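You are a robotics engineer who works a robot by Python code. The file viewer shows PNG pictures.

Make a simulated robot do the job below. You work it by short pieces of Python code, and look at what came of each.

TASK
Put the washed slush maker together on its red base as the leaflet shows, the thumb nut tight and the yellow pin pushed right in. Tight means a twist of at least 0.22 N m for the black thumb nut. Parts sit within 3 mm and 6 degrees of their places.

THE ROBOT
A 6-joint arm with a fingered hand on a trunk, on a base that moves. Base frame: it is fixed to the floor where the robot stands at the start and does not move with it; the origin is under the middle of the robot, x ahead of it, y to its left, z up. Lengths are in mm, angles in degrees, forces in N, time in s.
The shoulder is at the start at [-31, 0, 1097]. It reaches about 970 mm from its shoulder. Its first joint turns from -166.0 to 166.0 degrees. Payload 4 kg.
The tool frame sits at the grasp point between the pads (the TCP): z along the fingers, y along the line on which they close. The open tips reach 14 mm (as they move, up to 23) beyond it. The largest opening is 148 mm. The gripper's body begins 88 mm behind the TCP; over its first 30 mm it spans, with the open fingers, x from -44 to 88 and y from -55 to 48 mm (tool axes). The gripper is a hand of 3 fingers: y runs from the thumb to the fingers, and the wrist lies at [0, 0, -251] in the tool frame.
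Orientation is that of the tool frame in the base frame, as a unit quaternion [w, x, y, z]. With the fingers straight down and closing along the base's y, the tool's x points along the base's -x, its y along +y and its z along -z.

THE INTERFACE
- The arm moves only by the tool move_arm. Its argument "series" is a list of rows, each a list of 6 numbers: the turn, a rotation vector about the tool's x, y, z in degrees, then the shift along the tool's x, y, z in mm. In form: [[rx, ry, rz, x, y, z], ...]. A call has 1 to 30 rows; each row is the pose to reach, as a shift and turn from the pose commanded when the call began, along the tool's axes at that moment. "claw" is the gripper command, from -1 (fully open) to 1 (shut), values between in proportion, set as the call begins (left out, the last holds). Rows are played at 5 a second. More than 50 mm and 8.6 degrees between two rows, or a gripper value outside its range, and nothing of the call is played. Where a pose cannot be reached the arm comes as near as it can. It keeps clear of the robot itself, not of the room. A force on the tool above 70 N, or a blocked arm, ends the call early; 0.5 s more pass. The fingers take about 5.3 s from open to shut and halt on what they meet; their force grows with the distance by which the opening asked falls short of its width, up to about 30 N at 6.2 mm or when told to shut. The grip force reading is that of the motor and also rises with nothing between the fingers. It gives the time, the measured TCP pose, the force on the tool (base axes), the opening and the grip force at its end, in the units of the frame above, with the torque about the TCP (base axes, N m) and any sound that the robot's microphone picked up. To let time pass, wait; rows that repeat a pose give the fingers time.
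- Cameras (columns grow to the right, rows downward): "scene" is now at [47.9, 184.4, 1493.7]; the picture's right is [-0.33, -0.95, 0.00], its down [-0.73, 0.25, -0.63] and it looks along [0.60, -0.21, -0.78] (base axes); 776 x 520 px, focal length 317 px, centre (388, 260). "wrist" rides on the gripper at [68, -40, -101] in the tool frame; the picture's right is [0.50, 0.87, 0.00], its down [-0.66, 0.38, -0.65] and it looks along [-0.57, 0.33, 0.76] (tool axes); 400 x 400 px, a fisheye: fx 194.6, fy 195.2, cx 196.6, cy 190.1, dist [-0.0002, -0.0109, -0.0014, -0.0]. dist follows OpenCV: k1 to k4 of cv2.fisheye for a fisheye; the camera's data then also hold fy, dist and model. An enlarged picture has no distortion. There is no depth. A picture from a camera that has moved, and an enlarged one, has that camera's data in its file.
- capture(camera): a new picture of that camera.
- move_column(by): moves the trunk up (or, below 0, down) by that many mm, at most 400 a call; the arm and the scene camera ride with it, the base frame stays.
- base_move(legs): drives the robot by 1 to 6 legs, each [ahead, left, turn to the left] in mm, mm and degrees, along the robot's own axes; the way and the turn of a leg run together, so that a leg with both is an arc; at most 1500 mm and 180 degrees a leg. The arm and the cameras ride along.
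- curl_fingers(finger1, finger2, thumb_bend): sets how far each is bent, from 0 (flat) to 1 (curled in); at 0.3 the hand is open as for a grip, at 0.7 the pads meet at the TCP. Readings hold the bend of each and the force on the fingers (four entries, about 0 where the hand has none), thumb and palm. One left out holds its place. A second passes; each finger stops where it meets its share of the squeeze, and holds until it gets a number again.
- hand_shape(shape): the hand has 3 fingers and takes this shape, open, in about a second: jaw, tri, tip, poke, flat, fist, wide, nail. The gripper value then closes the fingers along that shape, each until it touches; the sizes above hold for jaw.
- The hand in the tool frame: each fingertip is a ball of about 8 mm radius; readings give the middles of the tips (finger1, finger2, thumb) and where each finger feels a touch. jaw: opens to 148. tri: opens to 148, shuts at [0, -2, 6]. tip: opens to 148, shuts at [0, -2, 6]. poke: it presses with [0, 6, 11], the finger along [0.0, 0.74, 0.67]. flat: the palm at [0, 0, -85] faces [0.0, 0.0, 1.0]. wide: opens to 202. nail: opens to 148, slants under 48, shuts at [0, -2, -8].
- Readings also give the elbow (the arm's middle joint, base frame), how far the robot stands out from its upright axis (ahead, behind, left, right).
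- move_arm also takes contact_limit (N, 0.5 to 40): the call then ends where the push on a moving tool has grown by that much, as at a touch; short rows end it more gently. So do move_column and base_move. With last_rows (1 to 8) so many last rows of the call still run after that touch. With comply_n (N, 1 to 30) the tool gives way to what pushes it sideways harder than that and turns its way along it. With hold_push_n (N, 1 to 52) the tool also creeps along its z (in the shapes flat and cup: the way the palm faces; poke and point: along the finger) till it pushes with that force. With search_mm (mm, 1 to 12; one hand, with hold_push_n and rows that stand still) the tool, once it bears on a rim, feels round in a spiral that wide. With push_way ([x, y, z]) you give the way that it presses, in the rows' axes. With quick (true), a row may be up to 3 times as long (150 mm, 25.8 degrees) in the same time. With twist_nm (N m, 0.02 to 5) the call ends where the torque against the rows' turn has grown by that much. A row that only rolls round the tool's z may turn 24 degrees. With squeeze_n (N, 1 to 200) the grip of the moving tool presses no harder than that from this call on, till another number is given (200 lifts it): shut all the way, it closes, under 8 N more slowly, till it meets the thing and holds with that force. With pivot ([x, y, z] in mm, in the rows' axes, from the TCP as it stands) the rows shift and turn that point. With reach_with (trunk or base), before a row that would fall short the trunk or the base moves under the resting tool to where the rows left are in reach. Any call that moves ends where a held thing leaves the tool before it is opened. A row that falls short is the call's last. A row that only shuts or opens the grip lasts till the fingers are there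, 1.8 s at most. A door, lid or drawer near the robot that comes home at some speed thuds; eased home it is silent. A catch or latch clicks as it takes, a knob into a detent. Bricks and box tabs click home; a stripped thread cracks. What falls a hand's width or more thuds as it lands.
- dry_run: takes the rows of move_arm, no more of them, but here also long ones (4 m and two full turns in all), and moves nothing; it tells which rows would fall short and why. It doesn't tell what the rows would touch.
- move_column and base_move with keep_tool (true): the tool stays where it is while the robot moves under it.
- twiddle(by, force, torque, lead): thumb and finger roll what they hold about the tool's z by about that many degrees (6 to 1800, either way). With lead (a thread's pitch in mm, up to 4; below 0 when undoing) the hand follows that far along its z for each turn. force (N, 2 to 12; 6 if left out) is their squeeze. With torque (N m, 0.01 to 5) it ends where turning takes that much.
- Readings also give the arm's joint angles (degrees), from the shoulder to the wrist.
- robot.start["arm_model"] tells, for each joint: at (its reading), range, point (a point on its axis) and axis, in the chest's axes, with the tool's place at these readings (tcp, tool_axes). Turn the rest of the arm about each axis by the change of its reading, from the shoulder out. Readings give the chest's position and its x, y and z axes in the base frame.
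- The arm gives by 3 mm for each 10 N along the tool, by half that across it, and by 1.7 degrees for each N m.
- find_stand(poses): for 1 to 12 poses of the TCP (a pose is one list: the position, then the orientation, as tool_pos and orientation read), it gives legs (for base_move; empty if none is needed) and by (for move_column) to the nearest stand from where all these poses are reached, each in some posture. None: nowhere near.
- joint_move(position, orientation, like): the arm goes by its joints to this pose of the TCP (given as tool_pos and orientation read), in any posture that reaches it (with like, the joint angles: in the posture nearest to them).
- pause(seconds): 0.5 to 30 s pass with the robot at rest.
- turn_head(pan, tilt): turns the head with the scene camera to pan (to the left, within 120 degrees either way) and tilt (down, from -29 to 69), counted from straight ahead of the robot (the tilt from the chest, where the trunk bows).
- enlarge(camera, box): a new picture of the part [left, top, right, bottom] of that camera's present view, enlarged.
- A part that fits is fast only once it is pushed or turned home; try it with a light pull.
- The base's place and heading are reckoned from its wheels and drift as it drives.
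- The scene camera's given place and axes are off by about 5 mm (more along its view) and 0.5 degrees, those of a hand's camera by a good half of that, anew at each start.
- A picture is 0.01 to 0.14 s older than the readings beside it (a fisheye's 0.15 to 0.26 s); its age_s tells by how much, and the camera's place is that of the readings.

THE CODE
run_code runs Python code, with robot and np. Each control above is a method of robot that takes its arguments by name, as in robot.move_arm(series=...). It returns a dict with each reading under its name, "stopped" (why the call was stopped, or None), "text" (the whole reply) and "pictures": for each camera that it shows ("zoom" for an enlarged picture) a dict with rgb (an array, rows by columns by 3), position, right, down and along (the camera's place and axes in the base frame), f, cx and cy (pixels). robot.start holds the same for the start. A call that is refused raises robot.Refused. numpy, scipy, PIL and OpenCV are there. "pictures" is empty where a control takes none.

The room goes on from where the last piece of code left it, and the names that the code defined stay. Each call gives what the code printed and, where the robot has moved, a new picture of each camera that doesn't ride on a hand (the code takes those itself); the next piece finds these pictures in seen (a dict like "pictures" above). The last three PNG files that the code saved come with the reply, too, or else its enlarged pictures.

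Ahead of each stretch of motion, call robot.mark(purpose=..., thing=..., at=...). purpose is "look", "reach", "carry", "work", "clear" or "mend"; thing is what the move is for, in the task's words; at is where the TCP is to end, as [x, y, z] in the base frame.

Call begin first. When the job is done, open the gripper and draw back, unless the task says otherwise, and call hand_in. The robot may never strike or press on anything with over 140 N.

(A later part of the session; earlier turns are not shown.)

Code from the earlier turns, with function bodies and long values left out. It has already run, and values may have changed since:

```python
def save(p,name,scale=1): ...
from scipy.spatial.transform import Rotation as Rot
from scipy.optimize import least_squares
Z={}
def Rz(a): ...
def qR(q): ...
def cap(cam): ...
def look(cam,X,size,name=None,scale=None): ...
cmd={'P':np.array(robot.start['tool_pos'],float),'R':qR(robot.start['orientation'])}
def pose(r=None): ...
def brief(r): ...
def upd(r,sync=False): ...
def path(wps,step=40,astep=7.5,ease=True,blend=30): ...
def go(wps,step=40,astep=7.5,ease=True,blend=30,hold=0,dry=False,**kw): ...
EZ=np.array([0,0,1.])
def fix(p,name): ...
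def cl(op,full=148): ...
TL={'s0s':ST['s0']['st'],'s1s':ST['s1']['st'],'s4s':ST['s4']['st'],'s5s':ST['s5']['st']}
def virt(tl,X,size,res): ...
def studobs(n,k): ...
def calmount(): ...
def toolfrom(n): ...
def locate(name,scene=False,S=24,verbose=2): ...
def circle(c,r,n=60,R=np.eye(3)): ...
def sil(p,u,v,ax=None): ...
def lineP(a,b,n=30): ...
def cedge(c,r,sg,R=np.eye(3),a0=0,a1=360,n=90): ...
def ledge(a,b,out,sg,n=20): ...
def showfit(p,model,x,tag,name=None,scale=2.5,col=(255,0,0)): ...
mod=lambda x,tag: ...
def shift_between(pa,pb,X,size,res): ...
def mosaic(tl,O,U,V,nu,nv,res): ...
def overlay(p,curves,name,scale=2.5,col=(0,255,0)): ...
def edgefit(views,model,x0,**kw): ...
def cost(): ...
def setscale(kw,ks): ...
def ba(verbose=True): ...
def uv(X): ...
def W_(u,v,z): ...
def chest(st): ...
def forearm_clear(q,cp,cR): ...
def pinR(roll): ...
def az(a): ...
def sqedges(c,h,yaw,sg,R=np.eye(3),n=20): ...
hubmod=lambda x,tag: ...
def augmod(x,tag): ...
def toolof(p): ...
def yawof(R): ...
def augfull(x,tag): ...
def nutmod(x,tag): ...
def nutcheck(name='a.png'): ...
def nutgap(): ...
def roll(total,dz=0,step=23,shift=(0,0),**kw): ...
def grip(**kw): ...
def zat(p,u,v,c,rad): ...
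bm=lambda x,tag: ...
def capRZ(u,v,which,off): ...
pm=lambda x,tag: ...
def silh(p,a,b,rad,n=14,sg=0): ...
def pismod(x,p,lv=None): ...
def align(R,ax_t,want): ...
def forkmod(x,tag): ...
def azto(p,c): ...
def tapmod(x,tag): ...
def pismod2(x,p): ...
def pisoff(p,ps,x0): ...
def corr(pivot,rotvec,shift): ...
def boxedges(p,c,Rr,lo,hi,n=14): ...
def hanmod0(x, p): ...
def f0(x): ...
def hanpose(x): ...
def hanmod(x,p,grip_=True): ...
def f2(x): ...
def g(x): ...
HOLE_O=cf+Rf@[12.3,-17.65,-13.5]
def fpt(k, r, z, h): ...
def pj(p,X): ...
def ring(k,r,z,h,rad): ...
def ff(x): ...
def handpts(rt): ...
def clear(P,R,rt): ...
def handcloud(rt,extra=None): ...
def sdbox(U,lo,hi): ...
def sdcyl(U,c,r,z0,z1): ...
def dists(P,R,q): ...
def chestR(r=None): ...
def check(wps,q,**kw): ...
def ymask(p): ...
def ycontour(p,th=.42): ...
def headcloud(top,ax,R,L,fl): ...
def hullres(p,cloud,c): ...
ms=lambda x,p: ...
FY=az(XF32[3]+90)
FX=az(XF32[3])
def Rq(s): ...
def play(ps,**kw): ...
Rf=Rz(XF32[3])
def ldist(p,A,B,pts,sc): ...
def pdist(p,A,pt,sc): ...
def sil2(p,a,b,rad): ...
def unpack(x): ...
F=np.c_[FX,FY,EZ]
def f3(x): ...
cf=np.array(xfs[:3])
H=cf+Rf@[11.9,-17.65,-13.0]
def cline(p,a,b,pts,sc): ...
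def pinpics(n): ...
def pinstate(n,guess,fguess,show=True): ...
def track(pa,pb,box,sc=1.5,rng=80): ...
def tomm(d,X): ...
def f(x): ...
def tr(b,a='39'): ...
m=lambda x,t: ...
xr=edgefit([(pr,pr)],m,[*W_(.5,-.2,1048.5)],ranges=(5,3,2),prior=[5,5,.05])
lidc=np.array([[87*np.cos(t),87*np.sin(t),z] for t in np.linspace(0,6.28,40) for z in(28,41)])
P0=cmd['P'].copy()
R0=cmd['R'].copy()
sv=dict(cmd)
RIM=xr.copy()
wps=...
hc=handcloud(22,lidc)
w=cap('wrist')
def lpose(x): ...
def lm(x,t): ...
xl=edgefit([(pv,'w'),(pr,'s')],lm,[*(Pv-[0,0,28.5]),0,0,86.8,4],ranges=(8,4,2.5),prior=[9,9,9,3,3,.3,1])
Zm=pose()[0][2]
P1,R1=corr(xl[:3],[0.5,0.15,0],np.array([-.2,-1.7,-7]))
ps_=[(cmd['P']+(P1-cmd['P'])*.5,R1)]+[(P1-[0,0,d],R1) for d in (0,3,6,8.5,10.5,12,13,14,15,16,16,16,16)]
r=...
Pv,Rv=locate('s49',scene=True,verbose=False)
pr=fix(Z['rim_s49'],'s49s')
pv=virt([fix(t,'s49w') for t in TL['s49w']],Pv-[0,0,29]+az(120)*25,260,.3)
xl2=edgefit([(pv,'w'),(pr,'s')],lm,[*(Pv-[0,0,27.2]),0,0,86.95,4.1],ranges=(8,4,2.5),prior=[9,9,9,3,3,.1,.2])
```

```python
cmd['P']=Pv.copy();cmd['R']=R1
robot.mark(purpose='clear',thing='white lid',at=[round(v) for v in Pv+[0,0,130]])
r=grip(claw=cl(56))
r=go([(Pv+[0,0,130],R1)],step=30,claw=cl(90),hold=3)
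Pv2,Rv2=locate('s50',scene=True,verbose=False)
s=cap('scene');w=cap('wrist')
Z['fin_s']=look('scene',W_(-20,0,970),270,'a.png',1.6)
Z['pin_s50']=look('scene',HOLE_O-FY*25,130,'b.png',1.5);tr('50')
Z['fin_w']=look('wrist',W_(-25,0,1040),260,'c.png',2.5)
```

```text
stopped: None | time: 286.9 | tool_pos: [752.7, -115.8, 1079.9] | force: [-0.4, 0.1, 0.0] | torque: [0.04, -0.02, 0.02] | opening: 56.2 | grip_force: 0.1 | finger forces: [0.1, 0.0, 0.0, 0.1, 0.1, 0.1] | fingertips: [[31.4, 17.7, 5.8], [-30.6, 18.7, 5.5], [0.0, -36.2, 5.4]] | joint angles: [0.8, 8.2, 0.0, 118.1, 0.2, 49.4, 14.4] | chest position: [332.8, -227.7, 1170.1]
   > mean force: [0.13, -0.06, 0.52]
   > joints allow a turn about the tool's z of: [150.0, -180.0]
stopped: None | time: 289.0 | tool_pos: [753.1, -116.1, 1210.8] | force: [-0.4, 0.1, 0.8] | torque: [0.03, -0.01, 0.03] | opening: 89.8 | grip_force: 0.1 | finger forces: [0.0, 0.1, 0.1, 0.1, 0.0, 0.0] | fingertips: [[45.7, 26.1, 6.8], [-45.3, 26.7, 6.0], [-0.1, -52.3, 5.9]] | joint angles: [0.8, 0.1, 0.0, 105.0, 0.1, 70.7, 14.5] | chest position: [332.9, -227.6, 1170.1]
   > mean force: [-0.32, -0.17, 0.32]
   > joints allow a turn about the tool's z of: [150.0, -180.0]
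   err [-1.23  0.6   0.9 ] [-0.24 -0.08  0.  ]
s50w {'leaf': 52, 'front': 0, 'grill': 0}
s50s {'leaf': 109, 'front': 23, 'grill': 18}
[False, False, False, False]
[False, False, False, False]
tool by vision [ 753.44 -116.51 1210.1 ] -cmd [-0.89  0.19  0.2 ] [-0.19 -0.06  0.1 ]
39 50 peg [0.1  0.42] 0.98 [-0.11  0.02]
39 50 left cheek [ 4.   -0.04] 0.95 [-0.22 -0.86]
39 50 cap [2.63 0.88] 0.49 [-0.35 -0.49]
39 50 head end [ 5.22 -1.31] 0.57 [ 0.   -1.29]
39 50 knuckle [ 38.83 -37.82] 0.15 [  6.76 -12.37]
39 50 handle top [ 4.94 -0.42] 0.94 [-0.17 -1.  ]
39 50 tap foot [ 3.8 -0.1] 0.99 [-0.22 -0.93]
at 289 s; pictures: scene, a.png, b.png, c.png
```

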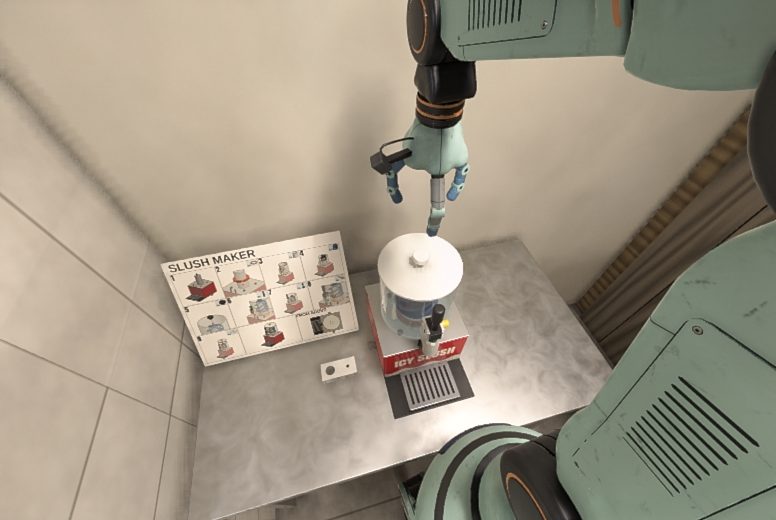

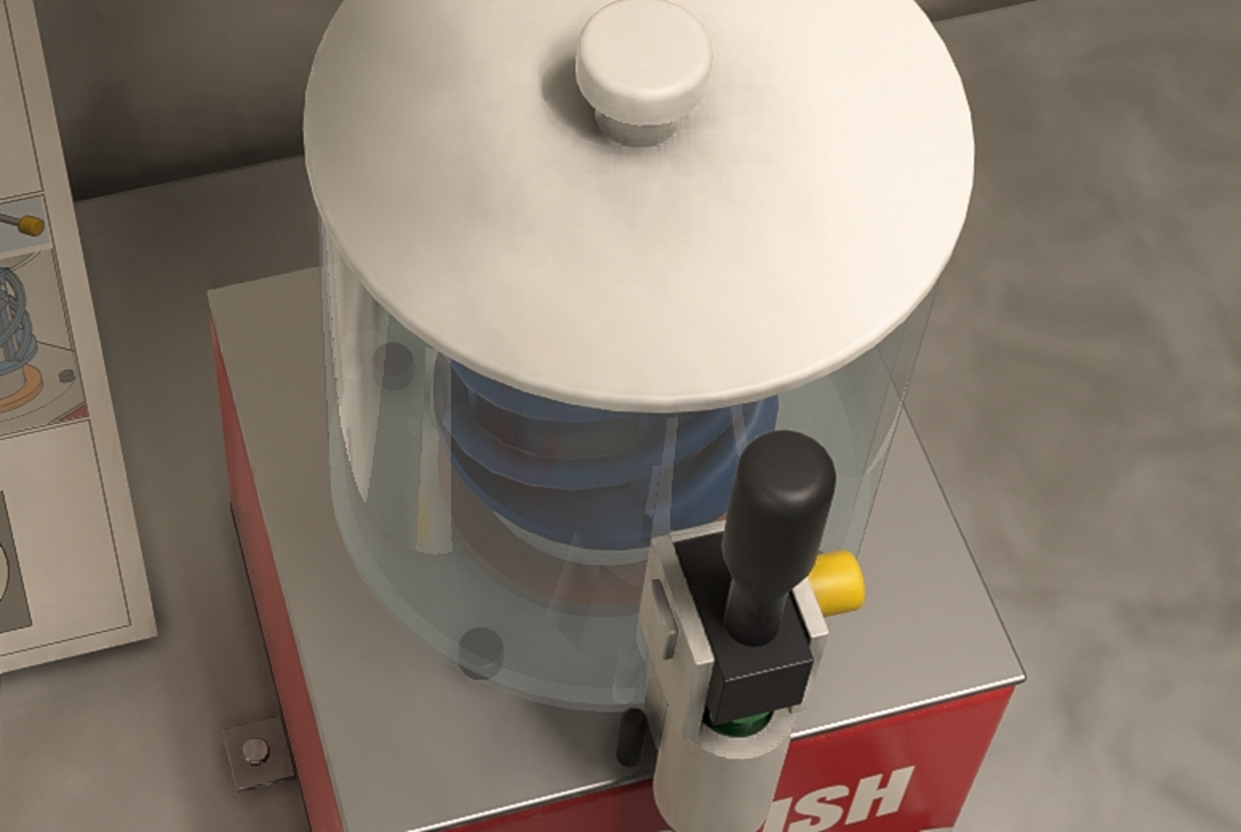

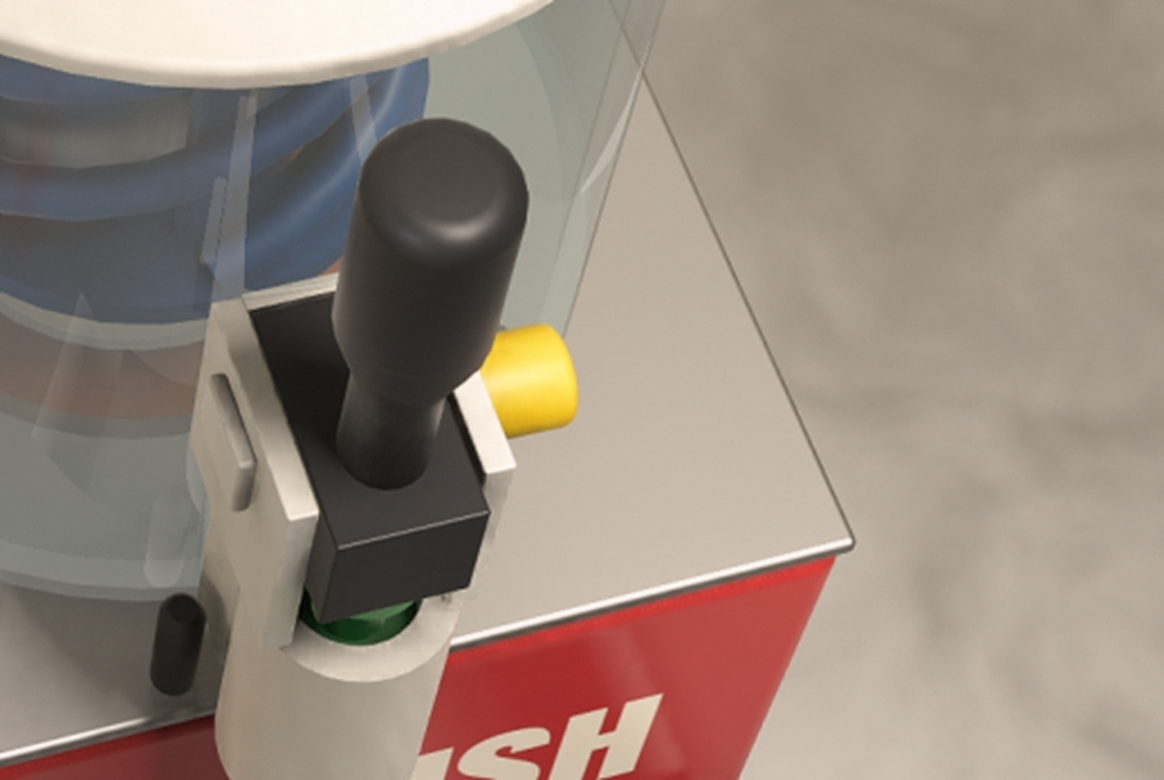

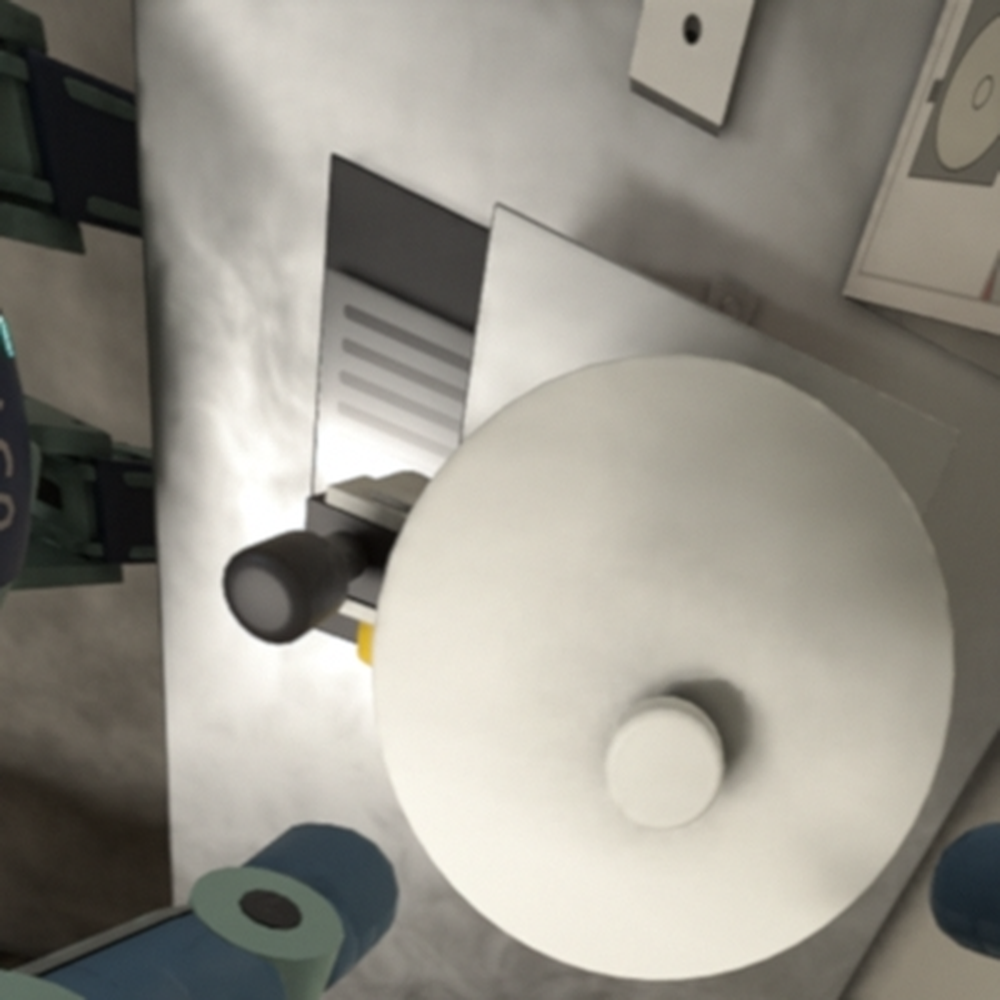

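```python
Z['rim_s50']=look('scene',W_(0,0,1050),230)
pr=fix(Z['rim_s50'],'s50s');pv=fix(Z['fin_w'],'s50w')
xl3=edgefit([(pv,'w'),(pr,'s')],lm,xl2,ranges=(4,2.5),prior=[9,9,9,3,3,.1,.2]);print('lid',uv(xl3[:3]),'rel rim',xl3[:3]-RIM)
ps=fix(Z['pin_s50'],'s34s')
for n in ('45','50'):
    yc=ycontour(Z['pin_s'+n],.5);k=yc[yc[:,0]*1.5>520];H_=cf+F@[-.4,.75,0]+Rf@[11.9,-17.65,-13.0]
    s_=least_squares(lambda x:hullres(ps,headcloud(H_-FY*x[0]+FX*x[1]-EZ*1.0,FY,7.75,17.25,1.75),k),[17,0]);print(n,'gap',s_.x-[17.25,0],np.median(abs(s_.fun)))
look('wrist',H-FY*5,50,'a.png',2.5);look('scene',H-FY*3,55,'b.png',1.5)
```

```text
fit [ 754.98 -116.39 1051.88   -0.08   -0.15   87.25    3.68] n 239 med px 0.22
lid [   1.7    -1.36 1051.88] rel rim [ 1.38 -0.13  3.38]
45 gap [-3.11 -1.41] 8.228624929054888
50 gap [  4.55 -49.11] 11.670409966748565
at 289 s; pictures: a.png, b.png
```

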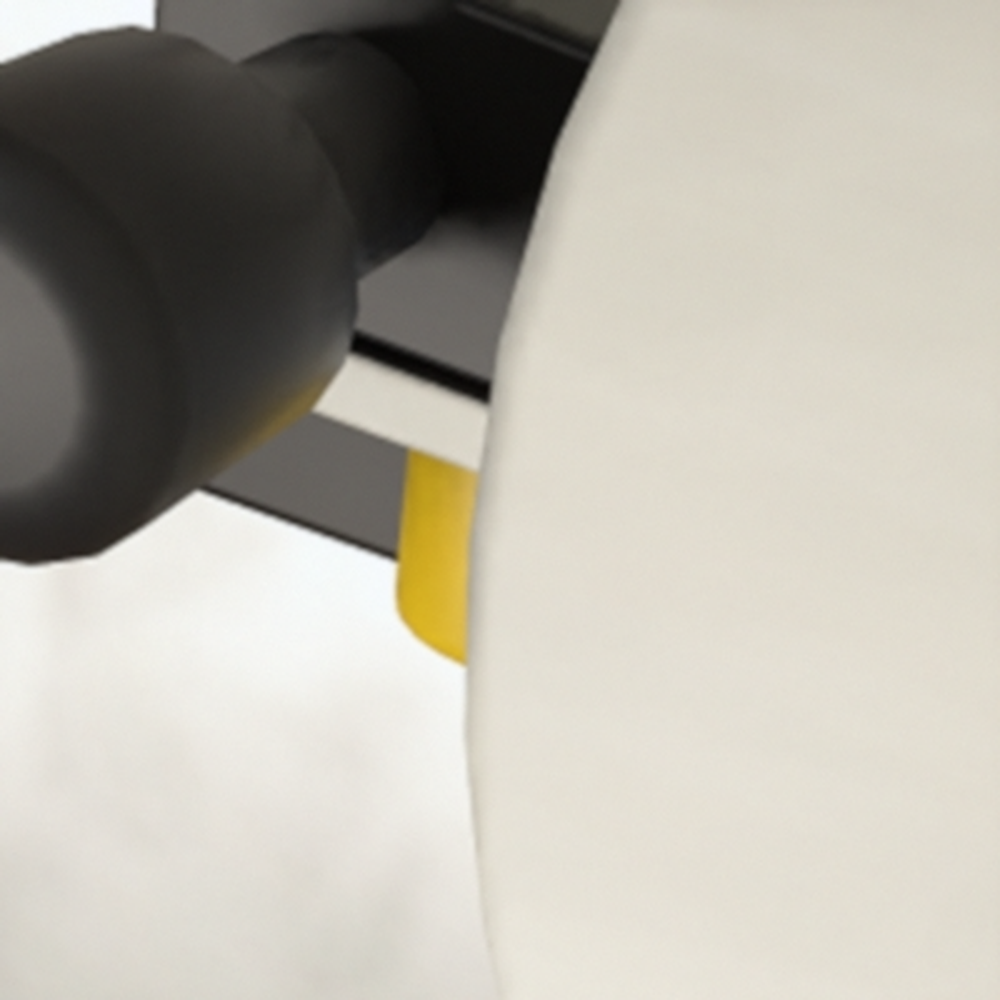

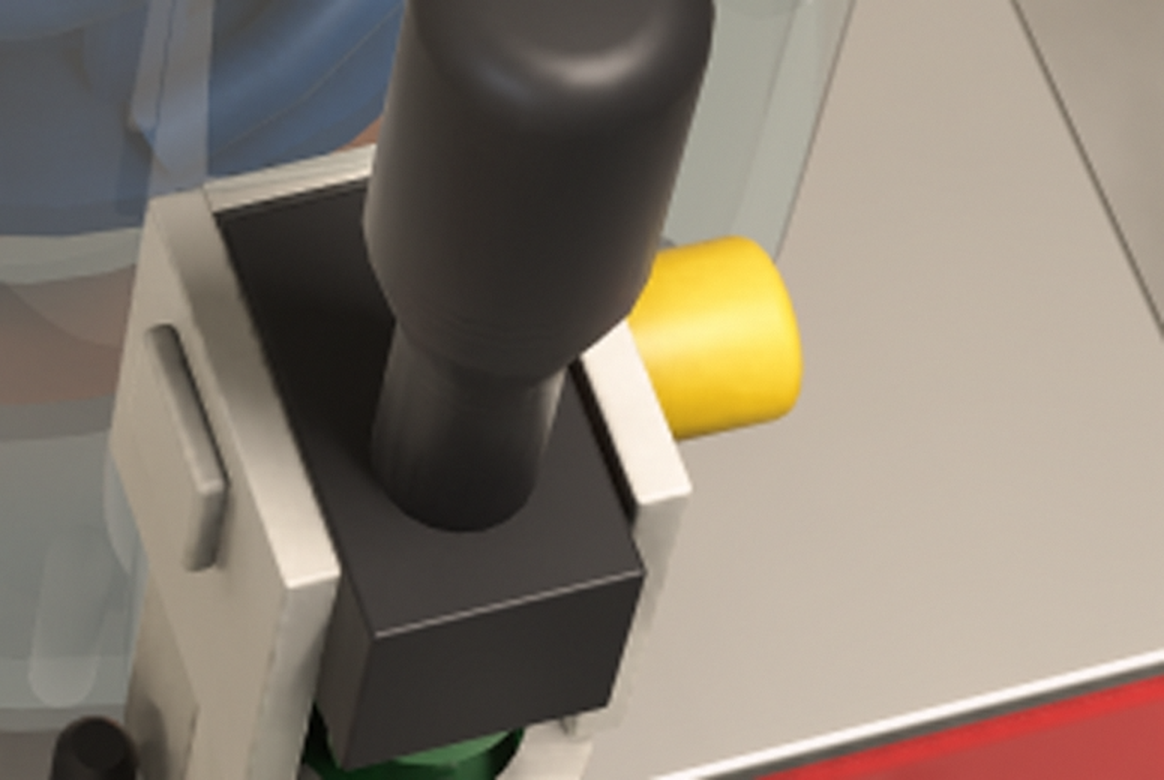

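```python
def only(p):
    a=np.full_like(p['rgb'],128);a[205:300,305:400]=p['rgb'][205:300,305:400];return dict(p,rgb=a)
for n,sh,pts in [('41',[.35,3.5],[(545,341),(554,363),(558,386)]),('45',[-.4,.75],[(563,338),(574,362),(578,390)]),('50',[-.4,.75],[(563,338),(574,362),(578,390)])]:
    yc=ycontour(only(Z['pin_s'+n]),.5);k=np.array([yc[np.linalg.norm(yc-np.array(q)/1.5,axis=1).argmin()] for q in pts]);H_=cf+F@[*sh,0]+Rf@[11.9,-17.65,-13.0]
    s_=least_squares(lambda x:hullres(ps,headcloud(H_-FY*x[0],FY,7.75,17.25,1.75),k),[17]);print(n,'head end from cheek',s_.x,s_.fun)
```

```text
41 head end from cheek [16.14] [-0.69  0.08  0.6 ]
45 head end from cheek [16.25] [-1.31 -0.06  1.41]
50 head end from cheek [16.31] [-1.32 -0.07  1.42]
at 289 s; pictures: none, as the robot has not moved
```

Request:
hand_in()

```text
Handed in.
```

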